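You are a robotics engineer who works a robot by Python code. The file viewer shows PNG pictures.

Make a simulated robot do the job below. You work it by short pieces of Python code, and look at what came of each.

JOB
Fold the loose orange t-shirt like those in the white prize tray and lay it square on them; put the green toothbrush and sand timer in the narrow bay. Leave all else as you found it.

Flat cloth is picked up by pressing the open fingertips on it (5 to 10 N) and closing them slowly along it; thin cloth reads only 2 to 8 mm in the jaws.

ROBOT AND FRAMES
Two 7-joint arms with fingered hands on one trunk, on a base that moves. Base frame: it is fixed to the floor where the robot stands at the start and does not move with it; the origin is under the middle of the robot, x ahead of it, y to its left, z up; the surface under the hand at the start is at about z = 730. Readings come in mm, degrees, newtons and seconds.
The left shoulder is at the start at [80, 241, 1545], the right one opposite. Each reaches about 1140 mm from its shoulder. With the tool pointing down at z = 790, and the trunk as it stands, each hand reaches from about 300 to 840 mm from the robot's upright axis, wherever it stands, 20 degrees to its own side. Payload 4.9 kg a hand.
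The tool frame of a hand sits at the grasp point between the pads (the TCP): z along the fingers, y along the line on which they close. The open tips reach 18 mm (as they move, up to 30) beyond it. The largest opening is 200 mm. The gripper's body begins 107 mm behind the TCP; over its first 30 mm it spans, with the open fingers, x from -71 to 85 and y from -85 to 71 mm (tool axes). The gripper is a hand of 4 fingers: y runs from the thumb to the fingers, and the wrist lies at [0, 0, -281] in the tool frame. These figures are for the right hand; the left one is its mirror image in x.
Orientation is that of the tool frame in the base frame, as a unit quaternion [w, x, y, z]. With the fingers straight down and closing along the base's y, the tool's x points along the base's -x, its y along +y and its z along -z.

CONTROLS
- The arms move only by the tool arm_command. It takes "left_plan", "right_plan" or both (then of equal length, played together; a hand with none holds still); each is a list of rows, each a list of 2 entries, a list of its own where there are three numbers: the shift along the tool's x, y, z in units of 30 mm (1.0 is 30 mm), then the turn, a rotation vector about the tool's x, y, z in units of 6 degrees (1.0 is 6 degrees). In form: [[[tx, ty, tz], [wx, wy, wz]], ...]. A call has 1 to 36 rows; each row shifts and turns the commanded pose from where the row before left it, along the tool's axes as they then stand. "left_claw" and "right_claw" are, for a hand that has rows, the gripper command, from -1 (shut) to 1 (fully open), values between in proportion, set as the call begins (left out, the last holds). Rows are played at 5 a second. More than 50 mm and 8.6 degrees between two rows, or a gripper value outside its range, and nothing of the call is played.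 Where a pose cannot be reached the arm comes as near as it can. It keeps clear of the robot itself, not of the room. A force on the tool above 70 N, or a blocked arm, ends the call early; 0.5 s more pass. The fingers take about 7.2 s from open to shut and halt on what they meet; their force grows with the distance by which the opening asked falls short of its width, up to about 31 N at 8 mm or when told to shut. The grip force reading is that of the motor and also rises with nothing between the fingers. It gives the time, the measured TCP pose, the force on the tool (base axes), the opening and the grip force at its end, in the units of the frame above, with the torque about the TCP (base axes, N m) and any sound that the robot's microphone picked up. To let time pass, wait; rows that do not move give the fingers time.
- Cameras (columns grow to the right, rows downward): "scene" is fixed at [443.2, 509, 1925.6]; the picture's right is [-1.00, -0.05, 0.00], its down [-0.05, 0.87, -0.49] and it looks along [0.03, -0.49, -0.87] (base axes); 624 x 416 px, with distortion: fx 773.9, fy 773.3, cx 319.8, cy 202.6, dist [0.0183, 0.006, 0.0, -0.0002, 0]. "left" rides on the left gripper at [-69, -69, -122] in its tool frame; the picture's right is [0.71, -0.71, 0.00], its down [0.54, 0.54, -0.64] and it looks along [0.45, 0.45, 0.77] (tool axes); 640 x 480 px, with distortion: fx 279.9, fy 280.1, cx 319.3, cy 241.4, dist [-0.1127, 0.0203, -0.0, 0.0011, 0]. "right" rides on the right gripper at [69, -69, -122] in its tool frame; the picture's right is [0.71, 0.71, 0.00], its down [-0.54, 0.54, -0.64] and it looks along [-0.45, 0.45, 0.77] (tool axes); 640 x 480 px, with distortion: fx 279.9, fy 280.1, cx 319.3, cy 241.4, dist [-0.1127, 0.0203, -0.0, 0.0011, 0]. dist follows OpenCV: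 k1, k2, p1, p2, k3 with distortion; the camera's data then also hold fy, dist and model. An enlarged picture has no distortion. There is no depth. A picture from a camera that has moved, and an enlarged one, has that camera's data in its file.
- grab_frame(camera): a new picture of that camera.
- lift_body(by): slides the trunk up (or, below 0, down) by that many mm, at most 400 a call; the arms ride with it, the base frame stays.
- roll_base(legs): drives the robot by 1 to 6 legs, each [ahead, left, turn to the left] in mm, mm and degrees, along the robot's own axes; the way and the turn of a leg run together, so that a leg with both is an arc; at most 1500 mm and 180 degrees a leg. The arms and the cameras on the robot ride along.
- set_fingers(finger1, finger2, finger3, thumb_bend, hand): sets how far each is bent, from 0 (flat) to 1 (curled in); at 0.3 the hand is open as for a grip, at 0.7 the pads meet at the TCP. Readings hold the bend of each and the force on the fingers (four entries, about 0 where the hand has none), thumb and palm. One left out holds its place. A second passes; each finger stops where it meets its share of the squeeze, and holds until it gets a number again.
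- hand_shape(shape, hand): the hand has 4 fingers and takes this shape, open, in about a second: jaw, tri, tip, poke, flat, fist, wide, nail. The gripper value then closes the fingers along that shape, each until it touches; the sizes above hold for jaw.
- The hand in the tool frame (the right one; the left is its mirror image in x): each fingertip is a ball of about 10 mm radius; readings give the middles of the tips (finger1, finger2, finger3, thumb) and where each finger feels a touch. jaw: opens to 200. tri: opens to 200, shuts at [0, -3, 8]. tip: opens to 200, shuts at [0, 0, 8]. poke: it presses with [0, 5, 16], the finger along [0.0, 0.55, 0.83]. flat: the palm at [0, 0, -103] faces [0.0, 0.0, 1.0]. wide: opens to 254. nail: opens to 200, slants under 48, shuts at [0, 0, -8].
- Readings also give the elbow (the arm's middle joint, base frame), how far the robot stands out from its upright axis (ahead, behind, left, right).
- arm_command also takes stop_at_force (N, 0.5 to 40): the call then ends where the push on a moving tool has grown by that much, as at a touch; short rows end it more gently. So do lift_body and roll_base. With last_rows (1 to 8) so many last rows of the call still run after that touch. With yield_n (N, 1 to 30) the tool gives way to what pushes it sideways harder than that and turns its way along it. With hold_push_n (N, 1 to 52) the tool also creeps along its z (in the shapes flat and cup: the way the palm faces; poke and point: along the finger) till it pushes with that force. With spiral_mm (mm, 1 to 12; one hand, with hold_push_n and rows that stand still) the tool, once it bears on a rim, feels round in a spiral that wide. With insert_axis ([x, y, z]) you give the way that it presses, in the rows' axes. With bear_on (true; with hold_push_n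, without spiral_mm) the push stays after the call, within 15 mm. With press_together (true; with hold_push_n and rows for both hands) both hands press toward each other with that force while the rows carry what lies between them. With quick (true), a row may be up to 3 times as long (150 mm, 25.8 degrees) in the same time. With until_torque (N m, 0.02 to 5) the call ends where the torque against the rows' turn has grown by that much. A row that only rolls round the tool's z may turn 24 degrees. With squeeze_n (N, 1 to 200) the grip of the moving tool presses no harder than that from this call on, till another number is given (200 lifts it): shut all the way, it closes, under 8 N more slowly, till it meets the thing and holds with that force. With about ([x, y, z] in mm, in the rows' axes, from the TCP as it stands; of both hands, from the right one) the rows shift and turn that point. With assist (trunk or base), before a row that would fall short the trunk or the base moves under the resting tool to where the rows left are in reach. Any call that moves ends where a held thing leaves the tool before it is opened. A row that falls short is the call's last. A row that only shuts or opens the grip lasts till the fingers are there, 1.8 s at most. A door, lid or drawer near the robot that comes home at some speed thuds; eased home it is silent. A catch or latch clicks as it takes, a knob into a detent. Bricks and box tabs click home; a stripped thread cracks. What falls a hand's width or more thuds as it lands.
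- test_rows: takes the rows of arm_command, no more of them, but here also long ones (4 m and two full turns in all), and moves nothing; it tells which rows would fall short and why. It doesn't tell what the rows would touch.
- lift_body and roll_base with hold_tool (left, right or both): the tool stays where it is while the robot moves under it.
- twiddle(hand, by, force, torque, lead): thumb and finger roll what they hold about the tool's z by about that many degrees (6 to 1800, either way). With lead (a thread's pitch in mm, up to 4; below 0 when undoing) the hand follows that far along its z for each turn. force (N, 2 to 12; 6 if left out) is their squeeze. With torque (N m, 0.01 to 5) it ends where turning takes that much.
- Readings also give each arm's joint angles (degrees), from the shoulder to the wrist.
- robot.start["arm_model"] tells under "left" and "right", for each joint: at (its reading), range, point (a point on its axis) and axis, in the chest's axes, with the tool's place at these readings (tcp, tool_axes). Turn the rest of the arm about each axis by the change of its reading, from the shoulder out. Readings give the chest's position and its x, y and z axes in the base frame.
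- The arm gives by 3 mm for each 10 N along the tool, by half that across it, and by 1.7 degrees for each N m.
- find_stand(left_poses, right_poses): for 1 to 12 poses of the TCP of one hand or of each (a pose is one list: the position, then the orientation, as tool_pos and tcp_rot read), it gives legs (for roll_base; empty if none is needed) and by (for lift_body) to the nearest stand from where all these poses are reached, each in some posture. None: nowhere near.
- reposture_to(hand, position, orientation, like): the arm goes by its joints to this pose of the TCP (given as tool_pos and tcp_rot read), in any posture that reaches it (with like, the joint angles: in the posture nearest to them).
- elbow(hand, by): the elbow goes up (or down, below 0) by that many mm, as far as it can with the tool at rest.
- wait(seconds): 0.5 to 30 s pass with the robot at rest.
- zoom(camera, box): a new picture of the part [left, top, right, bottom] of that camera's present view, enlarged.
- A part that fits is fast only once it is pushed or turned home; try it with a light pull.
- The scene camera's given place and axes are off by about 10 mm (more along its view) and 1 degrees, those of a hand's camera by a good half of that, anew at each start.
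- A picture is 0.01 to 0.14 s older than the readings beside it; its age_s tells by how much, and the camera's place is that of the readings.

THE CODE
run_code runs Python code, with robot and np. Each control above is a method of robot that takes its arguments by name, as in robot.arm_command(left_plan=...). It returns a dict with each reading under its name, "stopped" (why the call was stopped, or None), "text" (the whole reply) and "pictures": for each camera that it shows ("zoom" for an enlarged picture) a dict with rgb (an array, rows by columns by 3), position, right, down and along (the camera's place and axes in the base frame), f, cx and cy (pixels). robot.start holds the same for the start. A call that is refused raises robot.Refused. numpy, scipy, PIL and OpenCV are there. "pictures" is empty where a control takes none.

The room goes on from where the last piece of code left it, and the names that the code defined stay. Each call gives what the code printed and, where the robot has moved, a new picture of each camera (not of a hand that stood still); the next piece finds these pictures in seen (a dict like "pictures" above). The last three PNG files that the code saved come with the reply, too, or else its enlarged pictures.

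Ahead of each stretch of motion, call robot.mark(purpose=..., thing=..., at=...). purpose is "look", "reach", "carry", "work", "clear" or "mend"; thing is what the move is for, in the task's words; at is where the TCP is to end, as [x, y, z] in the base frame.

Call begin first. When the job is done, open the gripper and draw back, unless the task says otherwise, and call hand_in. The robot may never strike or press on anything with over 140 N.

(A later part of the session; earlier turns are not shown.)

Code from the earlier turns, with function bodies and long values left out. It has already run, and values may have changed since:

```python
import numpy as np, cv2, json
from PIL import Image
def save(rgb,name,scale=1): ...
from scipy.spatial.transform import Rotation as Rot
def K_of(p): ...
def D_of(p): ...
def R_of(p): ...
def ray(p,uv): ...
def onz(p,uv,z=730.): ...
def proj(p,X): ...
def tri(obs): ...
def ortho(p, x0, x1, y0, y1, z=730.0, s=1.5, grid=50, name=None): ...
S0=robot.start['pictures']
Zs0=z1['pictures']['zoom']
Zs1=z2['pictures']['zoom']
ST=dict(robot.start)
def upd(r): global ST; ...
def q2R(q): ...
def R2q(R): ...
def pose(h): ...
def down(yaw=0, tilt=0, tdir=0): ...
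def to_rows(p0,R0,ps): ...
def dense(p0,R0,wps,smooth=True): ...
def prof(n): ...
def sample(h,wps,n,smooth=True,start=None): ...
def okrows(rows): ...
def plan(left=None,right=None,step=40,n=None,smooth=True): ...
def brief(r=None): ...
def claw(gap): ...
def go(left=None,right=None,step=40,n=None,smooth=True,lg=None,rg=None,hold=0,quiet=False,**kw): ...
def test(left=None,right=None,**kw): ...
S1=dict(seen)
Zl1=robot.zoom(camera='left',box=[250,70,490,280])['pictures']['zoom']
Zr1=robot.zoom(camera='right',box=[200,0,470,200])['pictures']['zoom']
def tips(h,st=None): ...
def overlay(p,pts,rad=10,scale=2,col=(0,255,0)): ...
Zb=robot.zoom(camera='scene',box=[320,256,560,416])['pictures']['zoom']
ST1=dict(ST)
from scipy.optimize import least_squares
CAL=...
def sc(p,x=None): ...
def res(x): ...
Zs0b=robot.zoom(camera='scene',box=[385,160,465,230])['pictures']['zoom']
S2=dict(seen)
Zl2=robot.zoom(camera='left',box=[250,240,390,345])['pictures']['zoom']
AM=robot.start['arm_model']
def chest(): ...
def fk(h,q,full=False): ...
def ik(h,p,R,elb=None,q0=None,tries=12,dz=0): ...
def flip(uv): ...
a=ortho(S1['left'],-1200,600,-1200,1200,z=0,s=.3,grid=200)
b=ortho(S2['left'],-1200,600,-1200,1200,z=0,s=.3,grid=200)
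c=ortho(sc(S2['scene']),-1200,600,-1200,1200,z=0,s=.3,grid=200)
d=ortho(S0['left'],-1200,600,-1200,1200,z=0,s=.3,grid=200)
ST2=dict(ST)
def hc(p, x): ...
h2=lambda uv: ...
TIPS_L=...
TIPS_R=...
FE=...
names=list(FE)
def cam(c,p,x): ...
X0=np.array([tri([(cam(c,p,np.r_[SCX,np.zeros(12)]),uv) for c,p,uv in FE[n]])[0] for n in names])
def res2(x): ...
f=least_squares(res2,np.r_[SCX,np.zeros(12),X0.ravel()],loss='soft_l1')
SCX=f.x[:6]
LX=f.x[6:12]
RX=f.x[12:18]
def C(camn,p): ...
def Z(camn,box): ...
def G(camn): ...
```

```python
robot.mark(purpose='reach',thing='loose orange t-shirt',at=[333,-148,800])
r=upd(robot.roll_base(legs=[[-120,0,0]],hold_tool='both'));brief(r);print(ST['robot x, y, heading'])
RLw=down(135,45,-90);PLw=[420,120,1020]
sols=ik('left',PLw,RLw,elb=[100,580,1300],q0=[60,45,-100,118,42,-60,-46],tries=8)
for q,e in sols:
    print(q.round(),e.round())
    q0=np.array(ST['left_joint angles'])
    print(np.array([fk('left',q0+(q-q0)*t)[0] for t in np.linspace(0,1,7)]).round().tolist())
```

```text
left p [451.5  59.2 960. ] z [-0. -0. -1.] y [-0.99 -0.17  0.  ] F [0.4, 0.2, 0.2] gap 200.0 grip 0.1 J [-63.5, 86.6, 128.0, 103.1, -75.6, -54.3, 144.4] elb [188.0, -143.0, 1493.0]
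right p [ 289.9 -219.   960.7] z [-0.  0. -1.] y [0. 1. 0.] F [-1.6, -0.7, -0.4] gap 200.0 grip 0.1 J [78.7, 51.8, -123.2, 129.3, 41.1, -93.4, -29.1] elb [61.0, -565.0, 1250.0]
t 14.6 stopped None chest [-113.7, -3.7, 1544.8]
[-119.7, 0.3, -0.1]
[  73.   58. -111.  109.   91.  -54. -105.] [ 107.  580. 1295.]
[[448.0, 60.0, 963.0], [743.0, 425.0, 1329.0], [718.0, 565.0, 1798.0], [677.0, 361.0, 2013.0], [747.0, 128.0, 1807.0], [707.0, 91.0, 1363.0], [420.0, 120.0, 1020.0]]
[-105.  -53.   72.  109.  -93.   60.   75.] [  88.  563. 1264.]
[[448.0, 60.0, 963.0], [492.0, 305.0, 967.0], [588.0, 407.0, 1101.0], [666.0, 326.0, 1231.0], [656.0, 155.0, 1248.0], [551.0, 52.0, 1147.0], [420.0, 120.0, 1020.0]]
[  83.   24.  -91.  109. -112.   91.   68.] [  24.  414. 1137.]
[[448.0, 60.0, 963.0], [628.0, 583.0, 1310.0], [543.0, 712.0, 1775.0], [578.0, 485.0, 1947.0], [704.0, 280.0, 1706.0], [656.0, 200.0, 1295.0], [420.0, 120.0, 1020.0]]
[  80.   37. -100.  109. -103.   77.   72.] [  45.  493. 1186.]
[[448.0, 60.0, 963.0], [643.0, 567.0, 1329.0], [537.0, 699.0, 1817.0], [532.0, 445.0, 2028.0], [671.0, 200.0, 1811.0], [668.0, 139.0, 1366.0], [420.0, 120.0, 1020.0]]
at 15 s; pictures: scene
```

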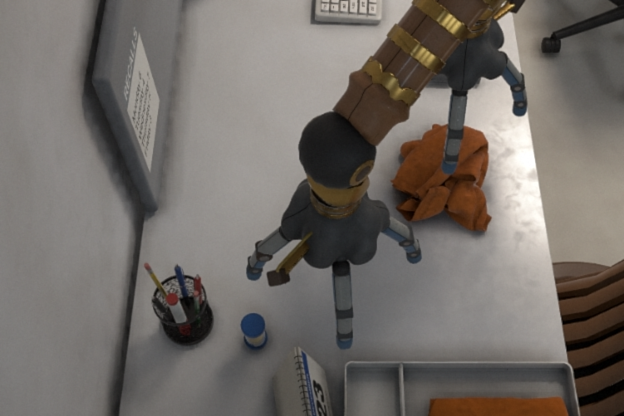

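```python
qf=sols[0][0];q0=np.array(ST['left_joint angles'])
def handpts(h,q):
    P,Rt=fk(h,q);return P+np.array([[120,0,10],[-120,0,10],[0,120,10],[0,-120,10],[0,0,-281]])@Rt.T
def pathcost(qm,show=False):
    o=[]
    for a,b in((q0,qm),(qm,qf)):
        pa,pb=fk('left',a)[0],fk('left',b)[0]
        for t in np.linspace(0,1,9):
            q=a+(b-a)*t;P,Rt=fk('left',q);hp=handpts('left',q)
            dev=np.linalg.norm(P-(pa+(pb-pa)*t))
            o+=[dev**2/100,max(0,960-hp[:,2].min())*5,max(0,hp[:,0].max()-680)*5]
            if show: print(P.round(),Rt[:,2].round(2),round(dev),hp[:,2].min().round(),hp[:,0].max().round())
    return np.r_[o,(fk('left',qm)[0]-[450,130,1020])*.5]
lo,hi=np.array(AM['left']['range']).T
s=least_squares(pathcost,np.array([0,20,0,100,0,-105,20.]),bounds=(lo+4,hi-4));qm=s.x;print(qm.round());_=pathcost(qm,True)
```

```text
[ -41.   63.   18.  124.  -19. -111.   17.]
[448.  60. 963.] [ 0. -0. -1.] 0 952.0 566.0
[ 541.  136. 1044.] [ 0.18  0.02 -0.98] 114 1013.0 660.0
[ 615.  195. 1146.] [ 0.37  0.04 -0.93] 202 1095.0 728.0
[ 668.  229. 1263.] [ 0.55  0.05 -0.84] 259 1199.0 764.0
[ 697.  234. 1385.] [ 0.7   0.04 -0.71] 283 1313.0 765.0
[ 703.  207. 1500.] [ 0.82 -0.   -0.57] 269 1402.0 776.0
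[ 686.  151. 1595.] [ 0.89 -0.09 -0.45] 216 1483.0 748.0
[ 648.   73. 1659.] [ 0.91 -0.2  -0.36] 126 1556.0 699.0
[ 593.  -16. 1684.] [ 0.89 -0.32 -0.34] 0 1589.0 657.0
[ 593.  -16. 1684.] [ 0.89 -0.32 -0.34] 0 1589.0 657.0
[ 603.  -41. 1746.] [ 0.92 -0.36 -0.16] 154 1626.0 655.0
[ 611.  -83. 1739.] [ 0.89 -0.45 -0.13] 251 1631.0 674.0
[ 625. -114. 1665.] [ 0.82 -0.53 -0.23] 290 1570.0 691.0
[ 637. -112. 1538.] [ 0.71 -0.57 -0.42] 280 1431.0 705.0
[ 629.  -71. 1387.] [ 0.54 -0.57 -0.61] 233 1288.0 710.0
[ 588.   -5. 1240.] [ 0.34 -0.57 -0.75] 163 1155.0 680.0
[ 514.   65. 1115.] [ 0.13 -0.62 -0.78] 83 1041.0 607.0
[ 420.  120. 1020.] [ 0.   -0.71 -0.71] 0 953.0 505.0
at 15 s; pictures: none, as the robot has not moved
```

```python
W=[([500,110,965],down(10)),([510,150,965],down(-80)),([470,170,985],down(-140,15,-90)),([400,150,1020],down(-180,35,-90))]
pl=plan(left=W,step=49);print(len(pl['left_plan']))
ps=sample('left',W,30);rows=to_rows(*pose('left'),ps)
print(robot.test_rows(left_plan=rows)['text'])
```

```text
36
every row is in reach
left fingertips at the last pose, as now bent (base frame): [[290.0, 146.0, 1014.0], [399.0, 56.0, 1077.0], [510.0, 146.0, 1014.0], [400.0, 236.0, 951.0]]
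at 15 s; pictures: scene
```

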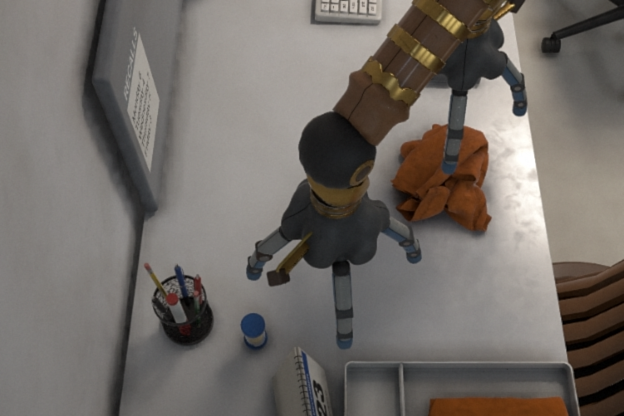

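```python
robot.mark(purpose='reach',thing='loose orange t-shirt',at=[400,150,1020])
r=go(left=W,step=49)
```

```text
left p [ 399.5  149.5 1019.9] z [ 0.   -0.58 -0.82] y [-0.   -0.82  0.58] F [-0.8, 2.5, 0.8] gap 200.0 grip 0.0 J [-54.5, 62.9, 113.7, 115.6, -41.9, -115.5, -157.2] elb [218.0, -55.0, 1326.0]
right p [ 289.4 -219.3  960.9] z [-0.  0. -1.] y [0. 1. 0.] F [-0.3, -0.1, 0.7] gap 200.0 grip 0.1 J [78.8, 51.9, -123.3, 129.4, 41.1, -93.3, -29.1] elb [60.0, -566.0, 1251.0]
t 22.3 stopped None chest [-114.1, -2.7, 1544.4]
  > left joints allow a turn about the tool's z of: [10.0, -350.0]
at 22 s; pictures: scene, left
```

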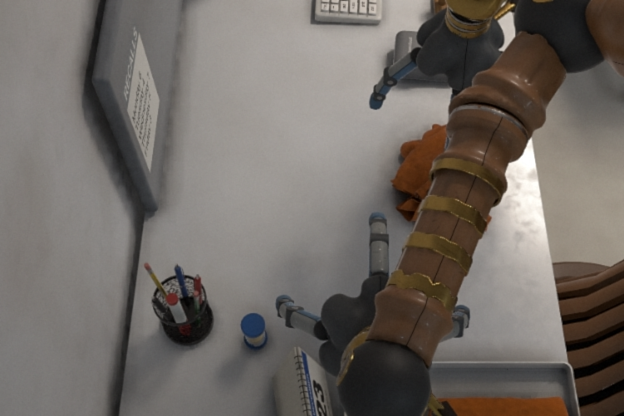

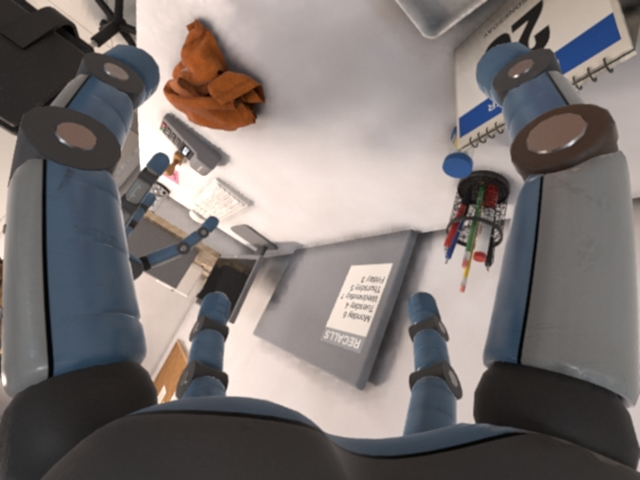

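```python
S3=dict(seen)
def solve_sw(h,p,R,q0,ang):
    # elbow at a swivel angle: 0 = lowest, + = outward
    def f(q):
        P,Rt,pts=fk(h,q,True)
        return np.r_[P-p,np.degrees((Rot.from_matrix(Rt)*R.inv()).as_rotvec())*5,(swivel(h,q)-ang)*3]
    s=least_squares(f,q0,max_nfev=60);return s.x,np.linalg.norm(s.fun)
def swivel(h,q):
    pts=fk(h,q,True)[2];s,e,w=pts[1],pts[3],pts[5]
    n=(w-s)/np.linalg.norm(w-s);d=np.array([0,0,-1.]);d=d-n*(d@n);d/=np.linalg.norm(d);o=np.cross(n,d)*(1 if h=='left' else -1)
    return np.degrees(np.arctan2((e-s)@o,(e-s)@d))
q=np.array(ST['left_joint angles']);p,R=fk('left',q)[0],Rot.from_matrix(fk('left',q)[1]);a0=swivel('left',q);print(a0,swivel('right',ST['right_joint angles']))
for a in np.arange(a0,100,10):
    q,e=solve_sw('left',p,R,q,a);print(round(a),q.round(),round(e,1),fk('left',q,True)[2][3].round())
```

```text
-78.50022037902677 63.506516853676835
-79 [ -54.   63.  114.  116.  -42. -116. -157.] 0.0 [ 218.  -57. 1326.]
-69 [ -58.   55.  110.  116.  -33. -121. -149.] 0.0 [ 184.  -45. 1279.]
-59 [ -61.   48.  106.  116.  -23. -125. -140.] 0.0 [ 150.  -24. 1235.]
-49 [ -64.   40.  102.  116.  -12. -128. -130.] 0.0 [ 118.    6. 1195.]
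-39 [ -67.   32.   98.  116.   -1. -129. -119.] 0.0 [  89.   45. 1161.]
-29 [ -69.   24.   94.  116.   11. -128. -108.] 0.0 [  63.   91. 1134.]
-19 [ -69.   15.   89.  116.   22. -125.  -97.] 0.0 [  41.  143. 1114.]
-9 [ -65.    7.   80.  116.   32. -121.  -88.] 0.0 [  24.  198. 1102.]
1 [  44.    2.  -36.  116.   41. -116.  -80.] 0.0 [  12.  257. 1099.]
11 [  86.   10.  -83.  116.   48. -110.  -73.] 0.0 [   6.  315. 1105.]
21 [  88.   18.  -91.  116.   55. -103.  -68.] 0.0 [   6.  373. 1119.]
31 [ 87.  26. -96. 116.  61. -96. -63.] 0.0 [  12.  428. 1141.]
41 [ 85.  34. -99. 116.  66. -88. -59.] 0.0 [  23.  478. 1170.]
51 [  82.   42. -103.  116.   70.  -80.  -55.] 0.0 [  40.  522. 1206.]
61 [  79.   50. -107.  116.   74.  -72.  -53.] 0.0 [  62.  559. 1247.]
71 [  76.   57. -111.  116.   78.  -63.  -50.] 0.0 [  88.  588. 1293.]
81 [  72.   65. -115.  116.   82.  -55.  -49.] 0.0 [ 117.  607. 1341.]
91 [  68.   72. -119.  116.   86.  -46.  -48.] 0.0 [ 149.  616. 1390.]
at 22 s; pictures: none, as the robot has not moved
```

```python
def simj(h,a,b):
    pa,pb=fk(h,a)[0],fk(h,b)[0];dev=0;zm=1e9;xm=0
    for t in np.linspace(0,1,15):
        q=a+(b-a)*t;P=fk(h,q)[0];hp=handpts(h,q);dev=max(dev,np.linalg.norm(P-(pa+(pb-pa)*t)));zm=min(zm,hp[:,2].min());xm=max(xm,hp[:,0].max())
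    return round(dev),round(zm),round(xm)
q0=np.array(ST['left_joint angles'])
P1=np.array([440,130,1010.]);R1=down(180,10,0)
q=q0.copy();Q={}
for a in list(range(-70,-9,10))+[-5,0,5,10,15,20,30,40,50,60]:
    q,e=solve_sw('left',P1,R1,q,a);Q[a]=q.copy();print(a,q.round(),round(e,1),fk('left',q,True)[2][3].round(),simj('left',q0,q))
for a,b in[(-10,15),(-10,20),(0,40),(0,60),(-5,20),(15,60)]: print(a,b,simj('left',Q[a],Q[b]))
```

```text
-70 [ -80.   58.  107.  118.  -48.  -84. -132.] 0.0 [  63. -123. 1299.] (20, 944, 560)
-60 [ -83.   50.  103.  118.  -43.  -91. -126.] 0.0 [  42.  -91. 1252.] (24, 944, 560)
-50 [ -85.   42.   99.  118.  -38.  -96. -120.] 0.0 [  26.  -52. 1209.] (29, 944, 560)
-40 [ -87.   34.   94.  118.  -32. -101. -112.] 0.0 [  16.   -5. 1172.] (33, 944, 560)
-30 [ -87.   26.   89.  118.  -26. -106. -104.] 0.0 [  11.   47. 1142.] (38, 944, 560)
-20 [ -85.   17.   82.  118.  -19. -109.  -96.] 0.0 [  12.  103. 1120.] (47, 945, 561)
-10 [ -76.    9.   67.  118.  -11. -111.  -87.] 0.0 [  19.  162. 1106.] (78, 945, 581)
-5 [ -59.    6.   48.  118.   -7. -112.  -82.] 0.0 [  24.  191. 1103.] (134, 945, 616)
0 [ -15.    4.    1.  118.   -3. -112.  -77.] 0.0 [  31.  221. 1102.] (278, 945, 677)
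5 [  30.    6.  -46.  118.    2. -112.  -72.] 0.0 [  39.  250. 1103.] (410, 945, 704)
10 [  47.    9.  -66.  118.    6. -112.  -68.] 0.0 [  48.  278. 1106.] (462, 945, 715)
15 [  54.   13.  -76.  118.   10. -112.  -63.] 0.0 [  59.  306. 1112.] (491, 945, 728)
20 [  57.   17.  -82.  118.   14. -111.  -58.] 0.0 [  70.  333. 1120.] (512, 945, 740)
30 [  59.   26.  -89.  118.   21. -108.  -49.] 0.0 [  96.  383. 1142.] (554, 945, 761)
40 [  58.   34.  -94.  118.   28. -104.  -41.] 0.0 [ 125.  427. 1172.] (598, 945, 775)
50 [  57.   42.  -99.  118.   35. -100.  -33.] 0.0 [ 156.  463. 1209.] (646, 945, 778)
60 [  54.   50. -103.  118.   40.  -94.  -26.] 0.0 [ 189.  490. 1252.] (696, 945, 772)
-10 15 (97, 979, 620)
-10 20 (126, 979, 633)
0 40 (147, 979, 631)
0 60 (237, 979, 654)
-5 20 (100, 979, 615)
15 60 (39, 979, 584)
at 22 s; pictures: none, as the robot has not moved
```

```python
robot.mark(purpose='mend',thing='left elbow out of the way of the t-shirt',at=[440,130,1010])
for a in(-10,15,60):
    r=upd(robot.reposture_to(hand='left',position=[float(x) for x in P1],orientation=R2q(R1),like=[float(x) for x in Q[a]]))
    print(a,r['stopped'],ST['left_joint angles'],ST['left_elbow'])
    if r['stopped']: break
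brief(r)
```

```text
-10 None [-72.9, 7.7, 62.8, 118.6, -8.9, -112.0, -84.1] [19.0, 177.0, 1104.0]
15 None [53.9, 12.4, -75.8, 118.6, 9.1, -112.1, -63.6] [56.0, 303.0, 1110.0]
60 None [55.0, 49.7, -103.1, 118.9, 39.6, -94.7, -25.9] [186.0, 492.0, 1248.0]
left p [ 440.1  130.2 1010. ] z [ 0.18 -0.   -0.98] y [-0. -1.  0.] F [0.4, -1.1, -0.1] gap 200.0 grip 0.0 J [55.0, 49.7, -103.1, 118.9, 39.6, -94.7, -25.9] elb [186.0, 492.0, 1248.0]
right p [ 289.3 -218.5  961.1] z [-0.  0. -1.] y [0. 1. 0.] F [-0.6, -0.5, 1.1] gap 200.0 grip 0.0 J [78.9, 51.9, -123.3, 129.4, 41.2, -93.3, -29.2] elb [60.0, -566.0, 1251.0]
t 37.4 stopped None chest [-114.3, -0.5, 1544.4]
at 37 s; pictures: scene, left
```

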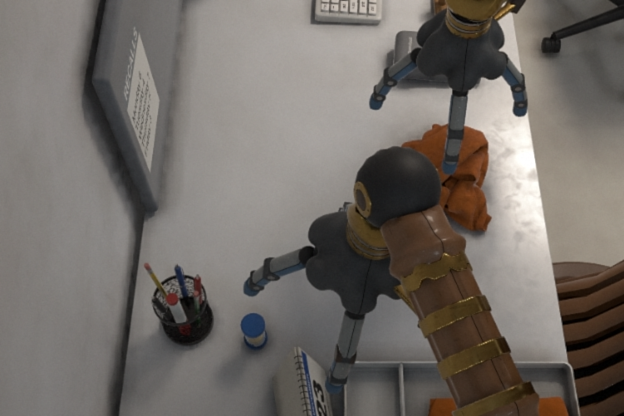

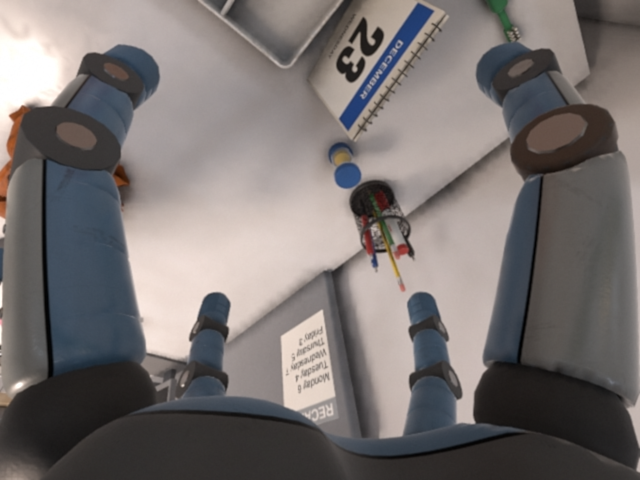

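```python
S4=dict(seen)
robot.mark(purpose='reach',thing='loose orange t-shirt (sleeve cuff)',at=[333,-148,850])
r=upd(robot.hand_shape(shape='tip',hand='right'));print(ST['right_fingertips'],ST['right_bend'],ST['right_finger_gap'])
test(right=[([333,-148,850],down(44))],left=[([400,160,1030],down(135,45,-90))])
r=go(right=[([333,-148,850],down(44))],left=[([400,160,1030],down(135,45,-90))],n=22,rg=56)
print(ST['right_fingertips'],ST['right_bend'])
```

```text
[[144.1, 0.3, -10.7], [0.0, 109.3, 7.8], [-144.6, -0.1, -11.4], [0.0, -110.1, 8.2]] [0.0, 0.3, 0.0, 0.3] 200.0
11 rows: every row is in reach
left fingertips at the last pose, as now bent (base frame): [[322.0, 209.0, 970.0], [322.0, 99.0, 1079.0], [478.0, 99.0, 1079.0], [478.0, 209.0, 970.0]]
right fingertips at the last pose, as now bent (base frame): [[230.0, -248.0, 861.0], [258.0, -70.0, 842.0], [437.0, -48.0, 861.0], [410.0, -227.0, 842.0]]
left p [ 399.9  159.6 1029.8] z [ 0.   -0.7  -0.71] y [-0.7  -0.51  0.5 ] F [-0.2, 0.7, 1.8] gap 200.0 grip 0.1 J [81.4, 54.3, -110.0, 112.4, 88.1, -62.5, -106.9] elb [52.0, 586.0, 1272.0]
right p [ 333.  -147.6  849.7] z [ 0. -0. -1.] y [-0.7   0.72 -0.  ] F [-1.1, -1.3, 0.7] gap 57.6 grip 0.1 J [57.7, 52.8, -125.4, 110.1, 41.5, -76.9, -63.4] elb [172.0, -512.0, 1255.0]
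t 43.7 stopped None chest [-114.3, 0.9, 1544.5]
  > left joints allow a turn about the tool's z of: [60.0, -280.0]
  > right joints allow a turn about the tool's z of: [270.0, -140.0]
[[145.4, -0.4, -13.4], [0.0, 38.0, 7.5], [-145.7, -0.1, -12.8], [0.0, -37.6, 8.4]] [0.0, 0.59, 0.0, 0.58]
at 44 s; pictures: scene, right, left
```

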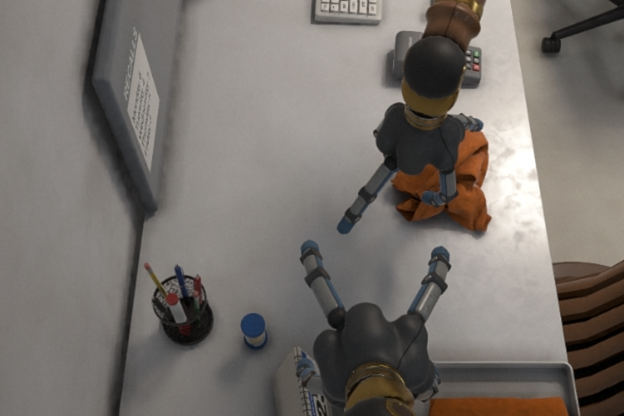

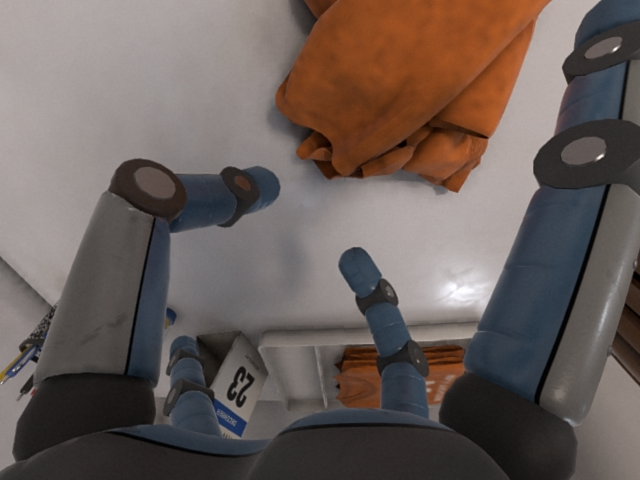

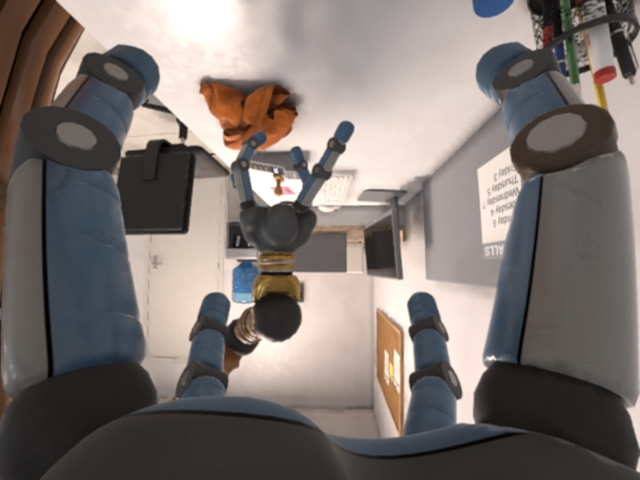

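```python
S5=dict(seen);ST5=dict(ST)
Zr5=Z('right',[320,325,480,425]);save(Zr5['rgb'][::-1,::-1],'a.png',2)
Zr5b=Z('right',[260,60,500,240])
T=tips('right')
Image.fromarray(overlay(Zr5b,[T[1]-[0,0,100],T[3]-[0,0,100],[351,-153,736],[301,-159,795]])).save('b.png')
Zl5=Z('left',[190,60,330,165])
Image.fromarray(overlay(Zl5,[T[1]-[0,0,100],T[3]-[0,0,100],T[1],T[3],[351,-153,736],[301,-159,795]])[::-1,::-1]).save('c.png')
```

```text
at 44 s; pictures: a.png, b.png, c.png
```

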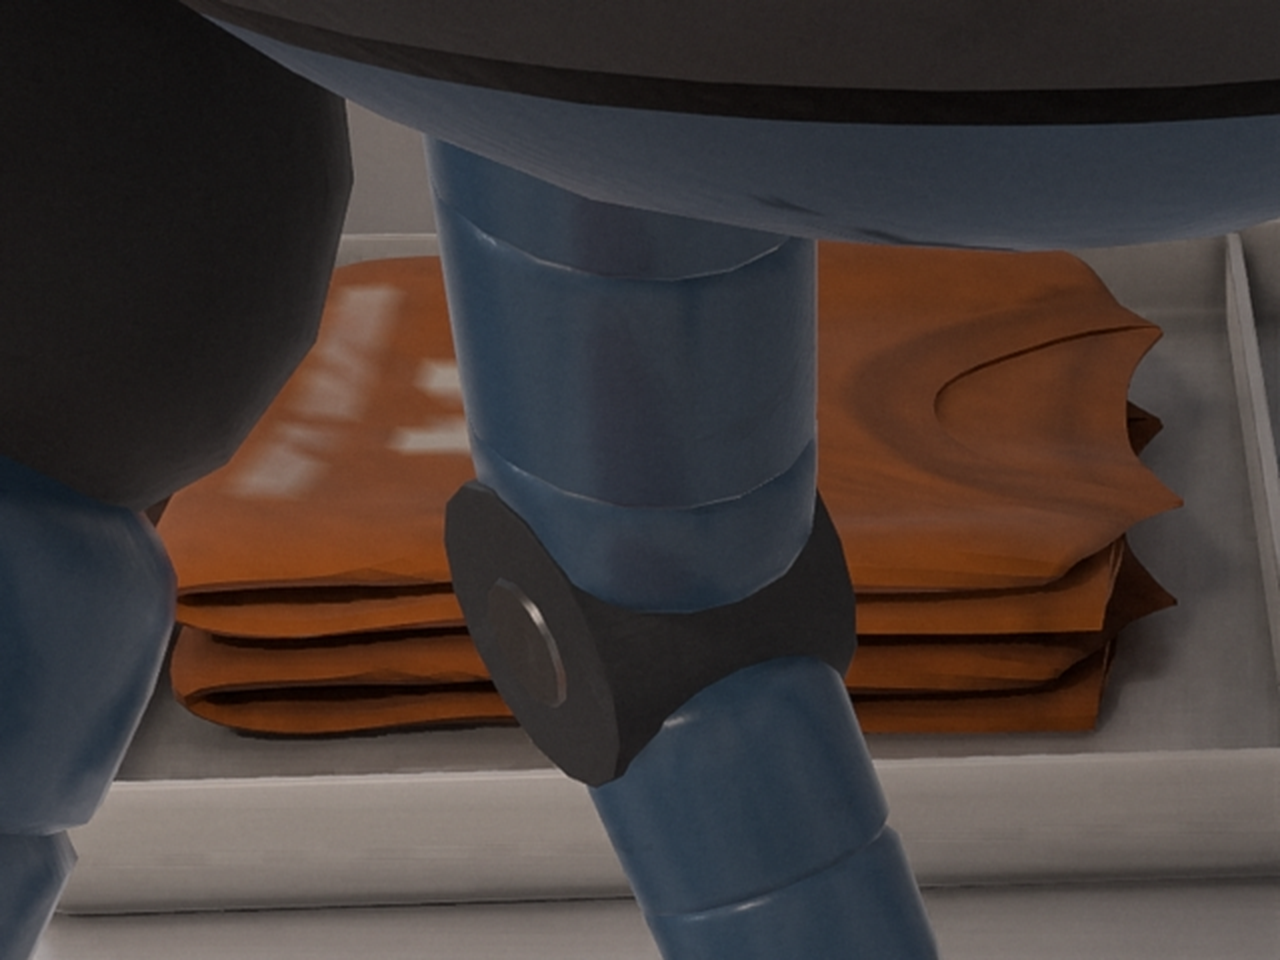

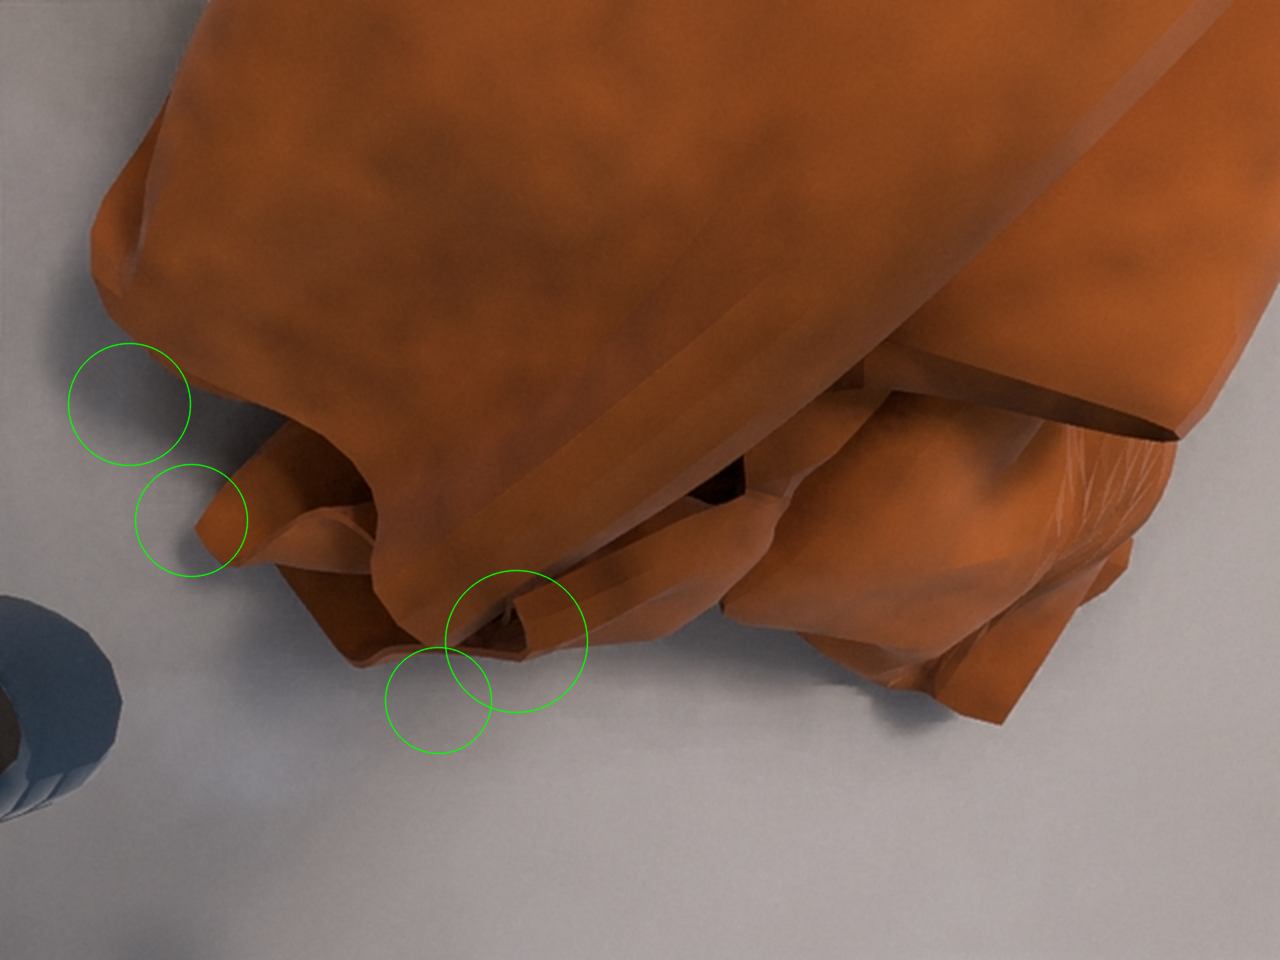

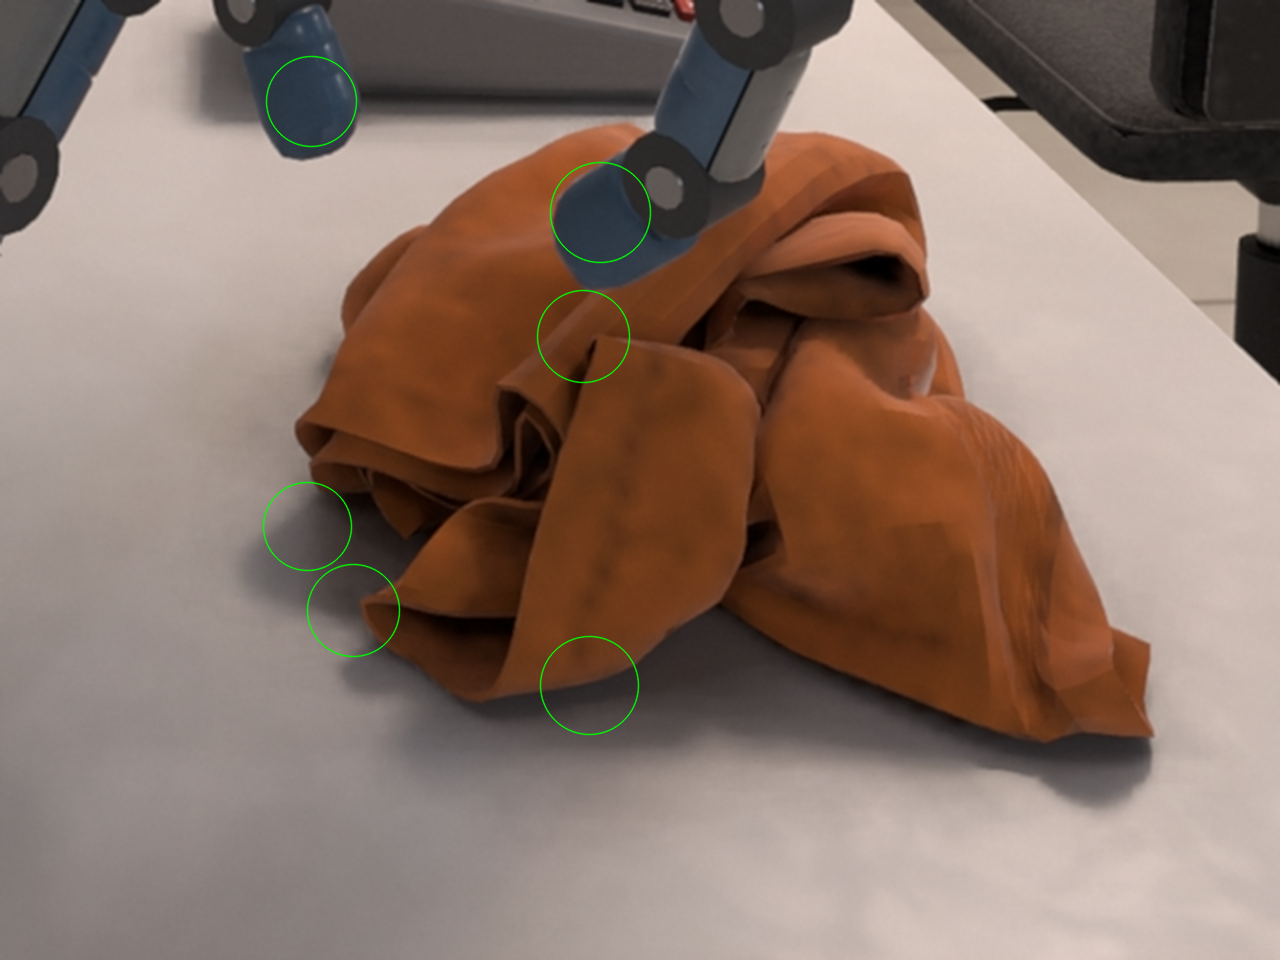

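```python
robot.mark(purpose='reach',thing='loose orange t-shirt (sleeve cuff)',at=[332,-149,749])
Rg=down(44,6,224)
r=go(right=[([334,-147,785],Rg)],step=25,quiet=True)
r=go(right=[([332,-149,746],Rg)],step=6,stop_at_force=5)
print(ST['right_finger forces'],tips('right').round())
Image.fromarray(overlay(Z('left',[190,60,330,165]),[])[::-1,::-1]).save('c.png')
```

```text
left p [ 399.9  159.6 1029.8] z [ 0.   -0.7  -0.71] y [-0.7  -0.51  0.5 ] F [-0.5, 0.6, 1.8] gap 200.0 grip 0.0 J [81.4, 54.3, -110.0, 112.4, 88.1, -62.5, -106.8] elb [52.0, 586.0, 1272.0]
right p [ 332.5 -149.1  750. ] z [-0.08 -0.08 -0.99] y [-0.69  0.72 -0.  ] F [-0.8, -0.2, 2.7] gap 56.0 grip 0.1 J [50.4, 46.8, -125.4, 92.6, 42.5, -72.5, -67.4] elb [184.0, -458.0, 1221.0]
t 47.4 stopped stopped in row 9 (right hand): the force on the tool changed by as much as was asked; the commanded pose now lies on the row's line, as far along as the tool got chest [-114.2, 1.0, 1544.5]
  > right joints allow a turn about the tool's z of: [280.0, -130.0]
  > stopped in row 9 (right hand): the force on the tool changed by as much as was asked; the commanded pose now lies on the row's line, as far along as the tool got
[0.0, 0.0, 0.0, 0.0, 1.6, 0.0] [[ 229. -248.  779.]
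 [ 306. -122.  742.]
 [ 438.  -48.  747.]
 [ 358. -177.  742.]]
at 48 s; pictures: scene, right, c.png
```

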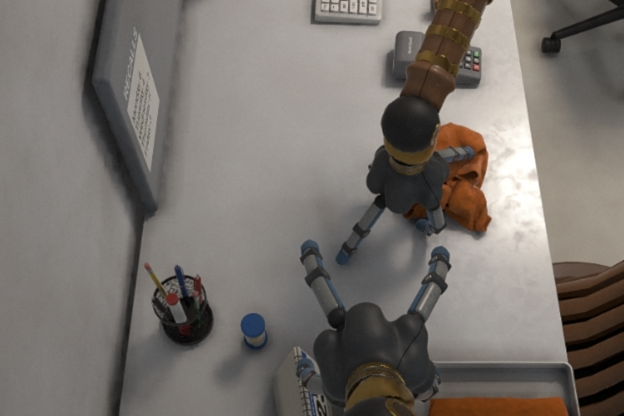

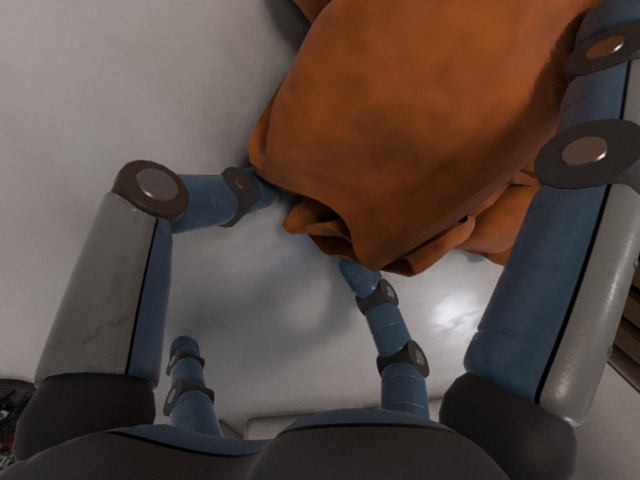

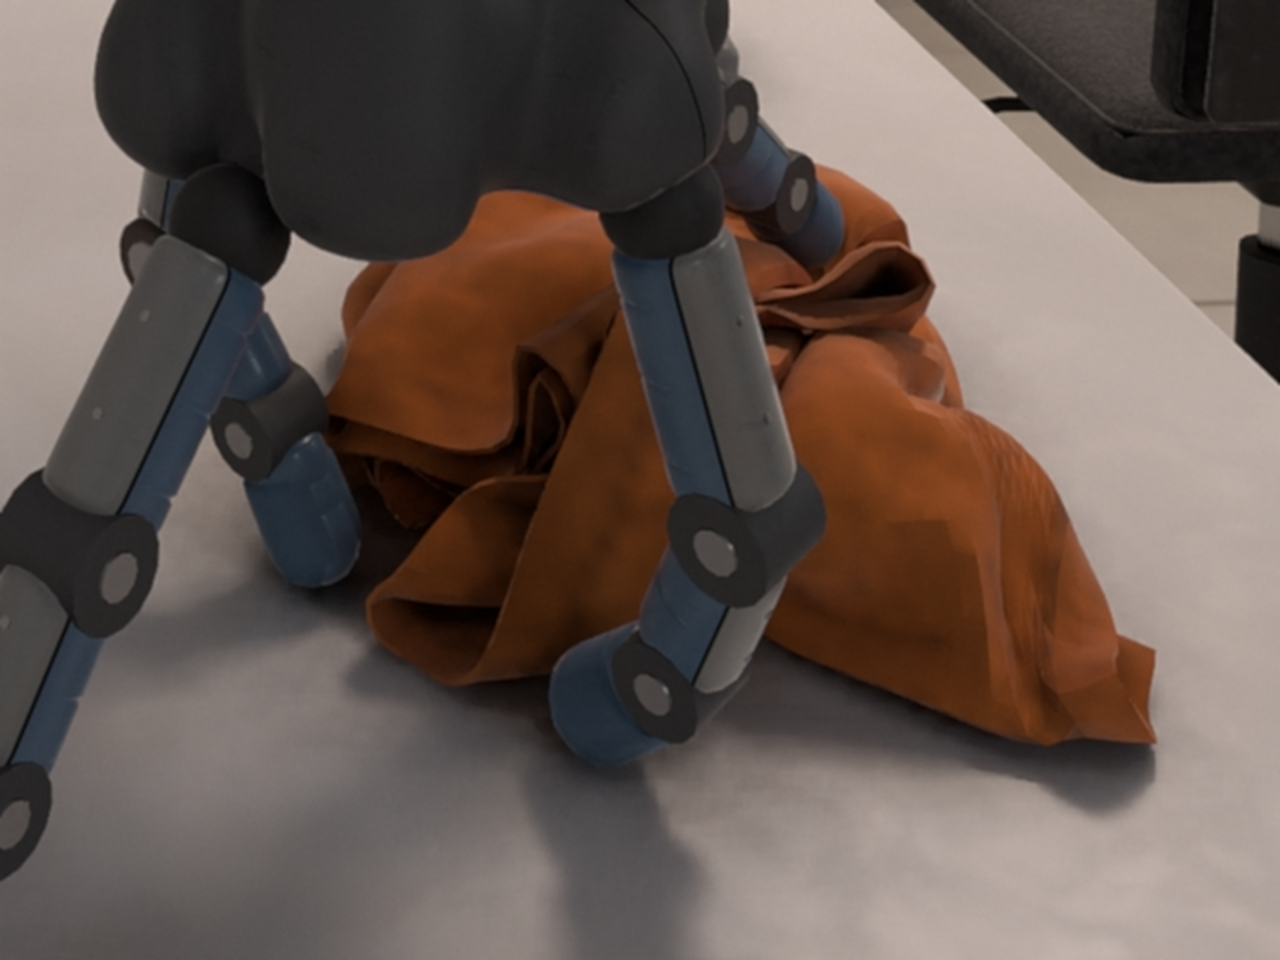

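```python
robot.mark(purpose='reach',thing='loose orange t-shirt (sleeve cuff)',at=[330,-151,751])
r=go(right=[([330,-151,751.5],Rg)],n=3,hold=9,rg=0)
print(ST['right_finger forces'],tips('right').round(),ST['right_fingertips'])
Image.fromarray(overlay(Z('left',[190,60,330,165]),[])[::-1,::-1]).save('c.png')
save(Z('right',[220,160,420,310])['rgb'],'b.png',2)
```

```text
left p [ 399.7  160.  1029.7] z [ 0.   -0.7  -0.71] y [-0.7  -0.51  0.5 ] F [-0.6, 0.6, 1.7] gap 200.0 grip 0.1 J [81.4, 54.3, -110.0, 112.3, 88.1, -62.5, -106.9] elb [52.0, 586.0, 1272.0]
right p [ 329.5 -149.4  752.6] z [-0.08 -0.07 -0.99] y [-0.69  0.72  0.  ] F [-2.0, -0.4, 6.5] gap 0.0 grip 31.3 J [50.9, 47.0, -125.7, 93.3, 42.7, -72.5, -67.4] elb [183.0, -461.0, 1222.0]
t 50.7 stopped None chest [-114.8, 1.4, 1544.6]
  > right joints allow a turn about the tool's z of: [280.0, -130.0]
[0.0, 3.5, 0.0, 0.0, 2.3, 0.0] [[ 229. -248.  776.]
 [ 324. -145.  742.]
 [ 431.  -51.  747.]
 [ 336. -160.  742.]] [[142.4, -0.6, -8.8], [-0.3, 7.0, 10.4], [-141.1, -0.1, -9.5], [1.0, -12.2, 10.4]]
at 52 s; pictures: scene, right, c.png, b.png
```

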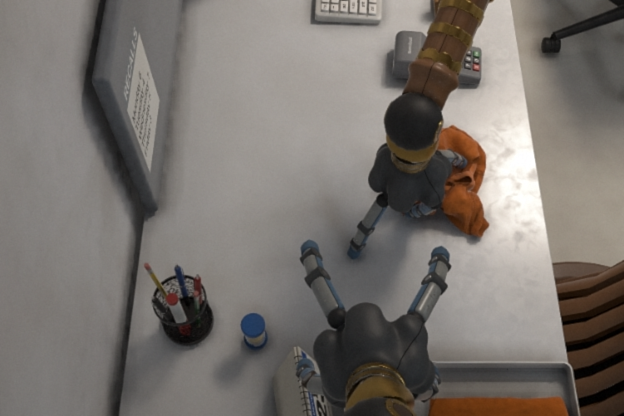

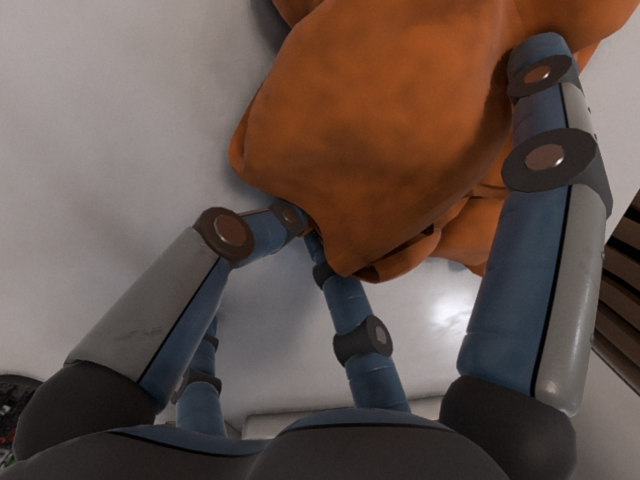

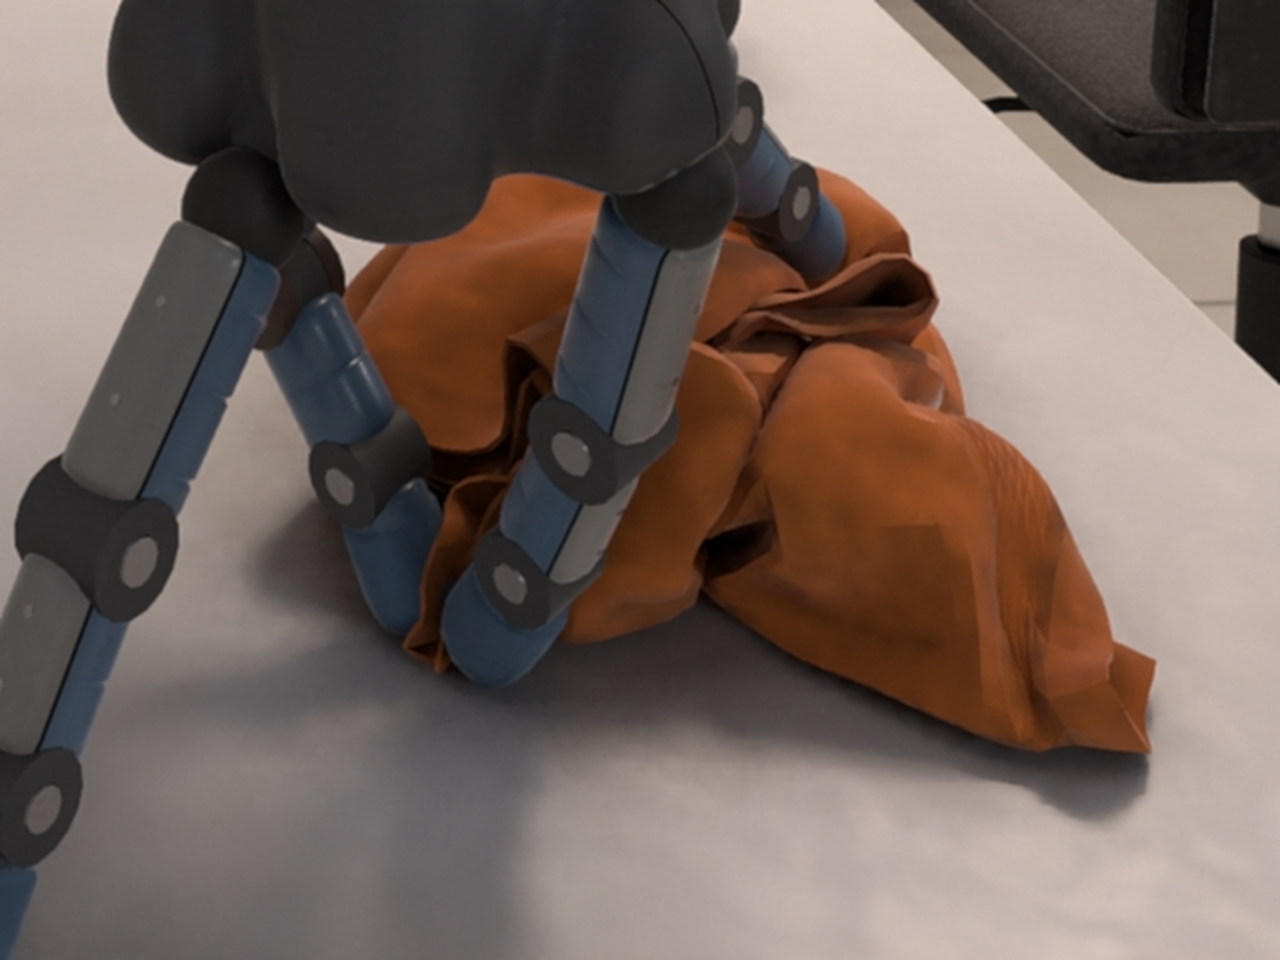

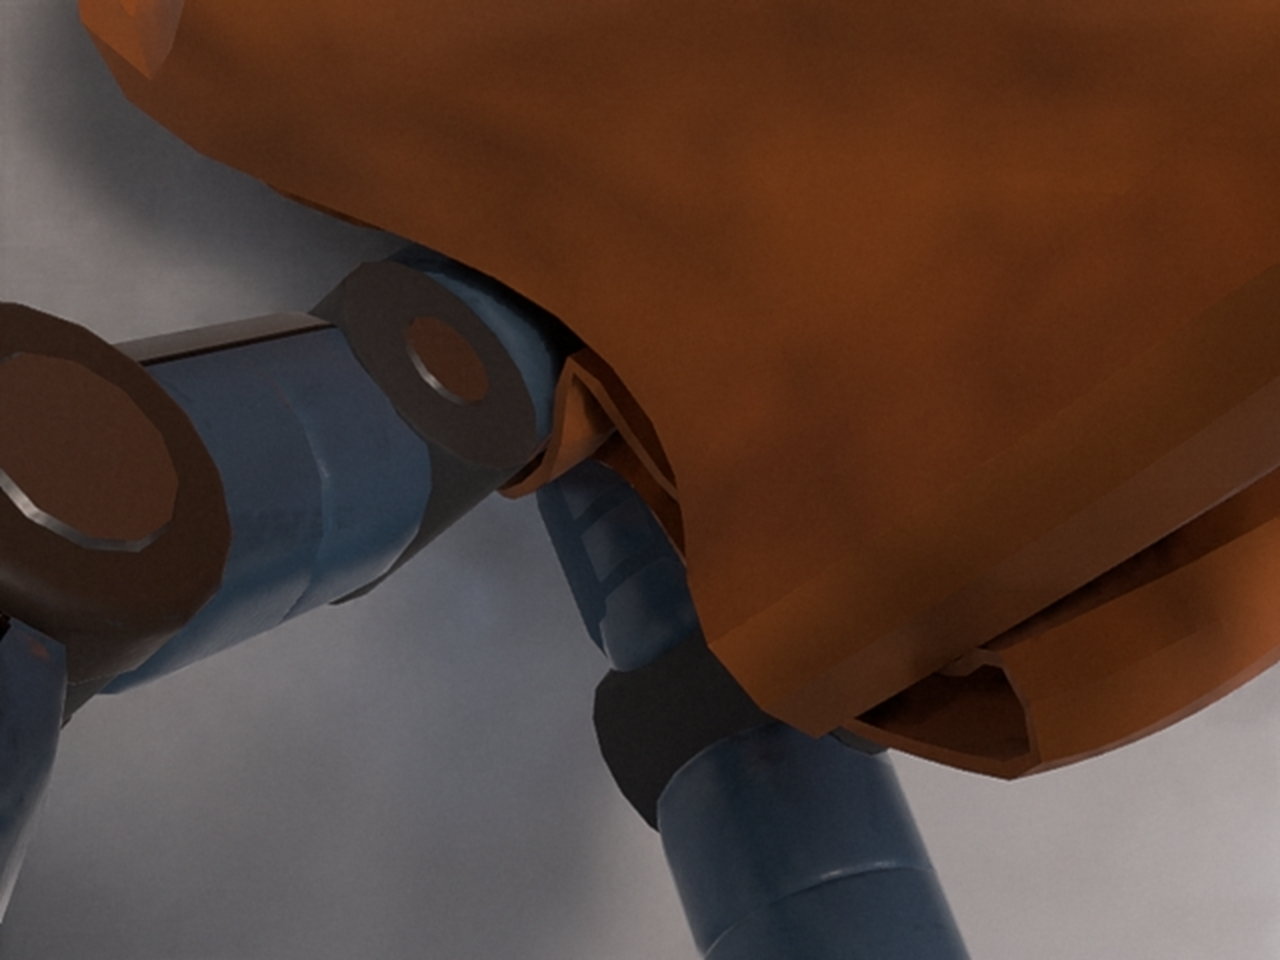

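```python
W=[([345,-137,795],down(44,3,224)),([365,-160,950],down(25,10,90)),([400,-190,1260],down(0,40,90))]
test(right=W)
robot.mark(purpose='work',thing='loose orange t-shirt (lift it to hang out)',at=[400,-190,1260])
r=go(right=W,step=28)
print(ST['right_finger forces'])
```

```text
15 rows: every row is in reach
right fingertips at the last pose, as now bent (base frame): [[278.0, -190.0, 1254.0], [398.0, -181.0, 1254.0], [518.0, -190.0, 1256.0], [398.0, -195.0, 1242.0]]
left p [ 399.9  158.9 1029.9] z [ 0.   -0.7  -0.71] y [-0.7  -0.51  0.5 ] F [-0.8, 0.8, 2.1] gap 200.0 grip 0.1 J [81.4, 54.3, -110.0, 112.4, 88.1, -62.5, -106.8] elb [52.0, 586.0, 1272.0]
right p [ 398.  -193.9 1258.2] z [ 0.    0.65 -0.76] y [-0.01  0.76  0.65] F [0.3, -0.8, -1.9] gap 0.0 grip 30.7 J [77.1, 58.7, -81.6, 127.2, 96.2, -84.9, -42.6] elb [87.0, -608.0, 1318.0]
t 58.8 stopped None chest [-114.4, -0.2, 1544.6]
  > right joints allow a turn about the tool's z of: [260.0, -130.0]
[0.1, 0.0, 0.0, 0.1, 0.0, 0.0]
at 59 s; pictures: scene, right
```

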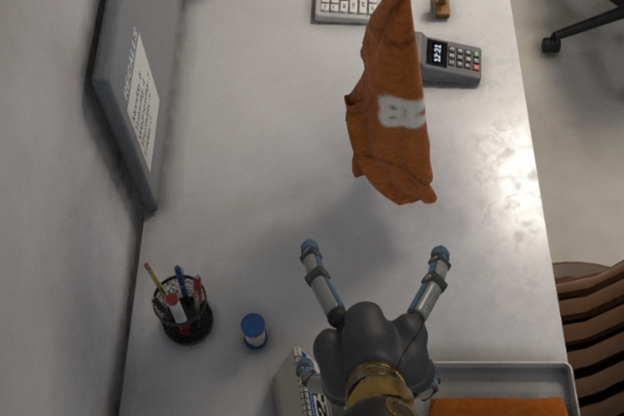

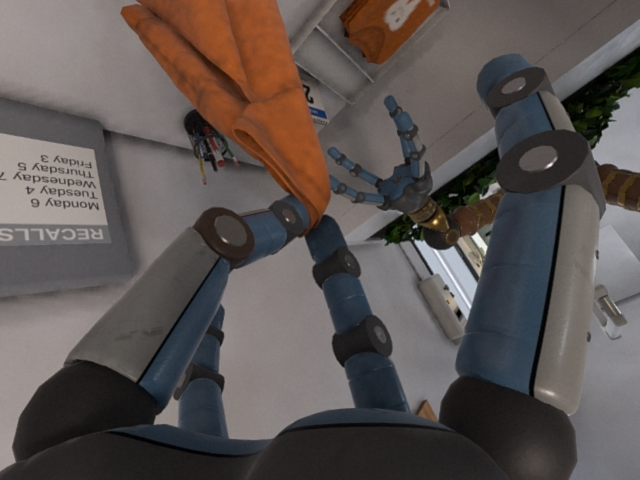

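```python
L6=G('left');save(L6['rgb'][::-1,::-1],'a.png',2)
Zs6=Z('scene',[250,0,560,215]);save(Zs6['rgb'],'b.png',2)
Zl6=Z('left',[130,40,450,400]);save(Zl6['rgb'][::-1,::-1],'c.png',2)
brief()
```

```text
left p [ 399.9  158.9 1029.9] z [ 0.   -0.7  -0.71] y [-0.7  -0.51  0.5 ] F [-0.8, 0.8, 2.1] gap 200.0 grip 0.1 J [81.4, 54.3, -110.0, 112.4, 88.1, -62.5, -106.8] elb [52.0, 586.0, 1272.0]
right p [ 398.  -193.9 1258.2] z [ 0.    0.65 -0.76] y [-0.01  0.76  0.65] F [0.3, -0.8, -1.9] gap 0.0 grip 30.7 J [77.1, 58.7, -81.6, 127.2, 96.2, -84.9, -42.6] elb [87.0, -608.0, 1318.0]
t 58.8 stopped None chest [-114.4, -0.2, 1544.6]
at 62 s; pictures: a.png, b.png, c.png
```

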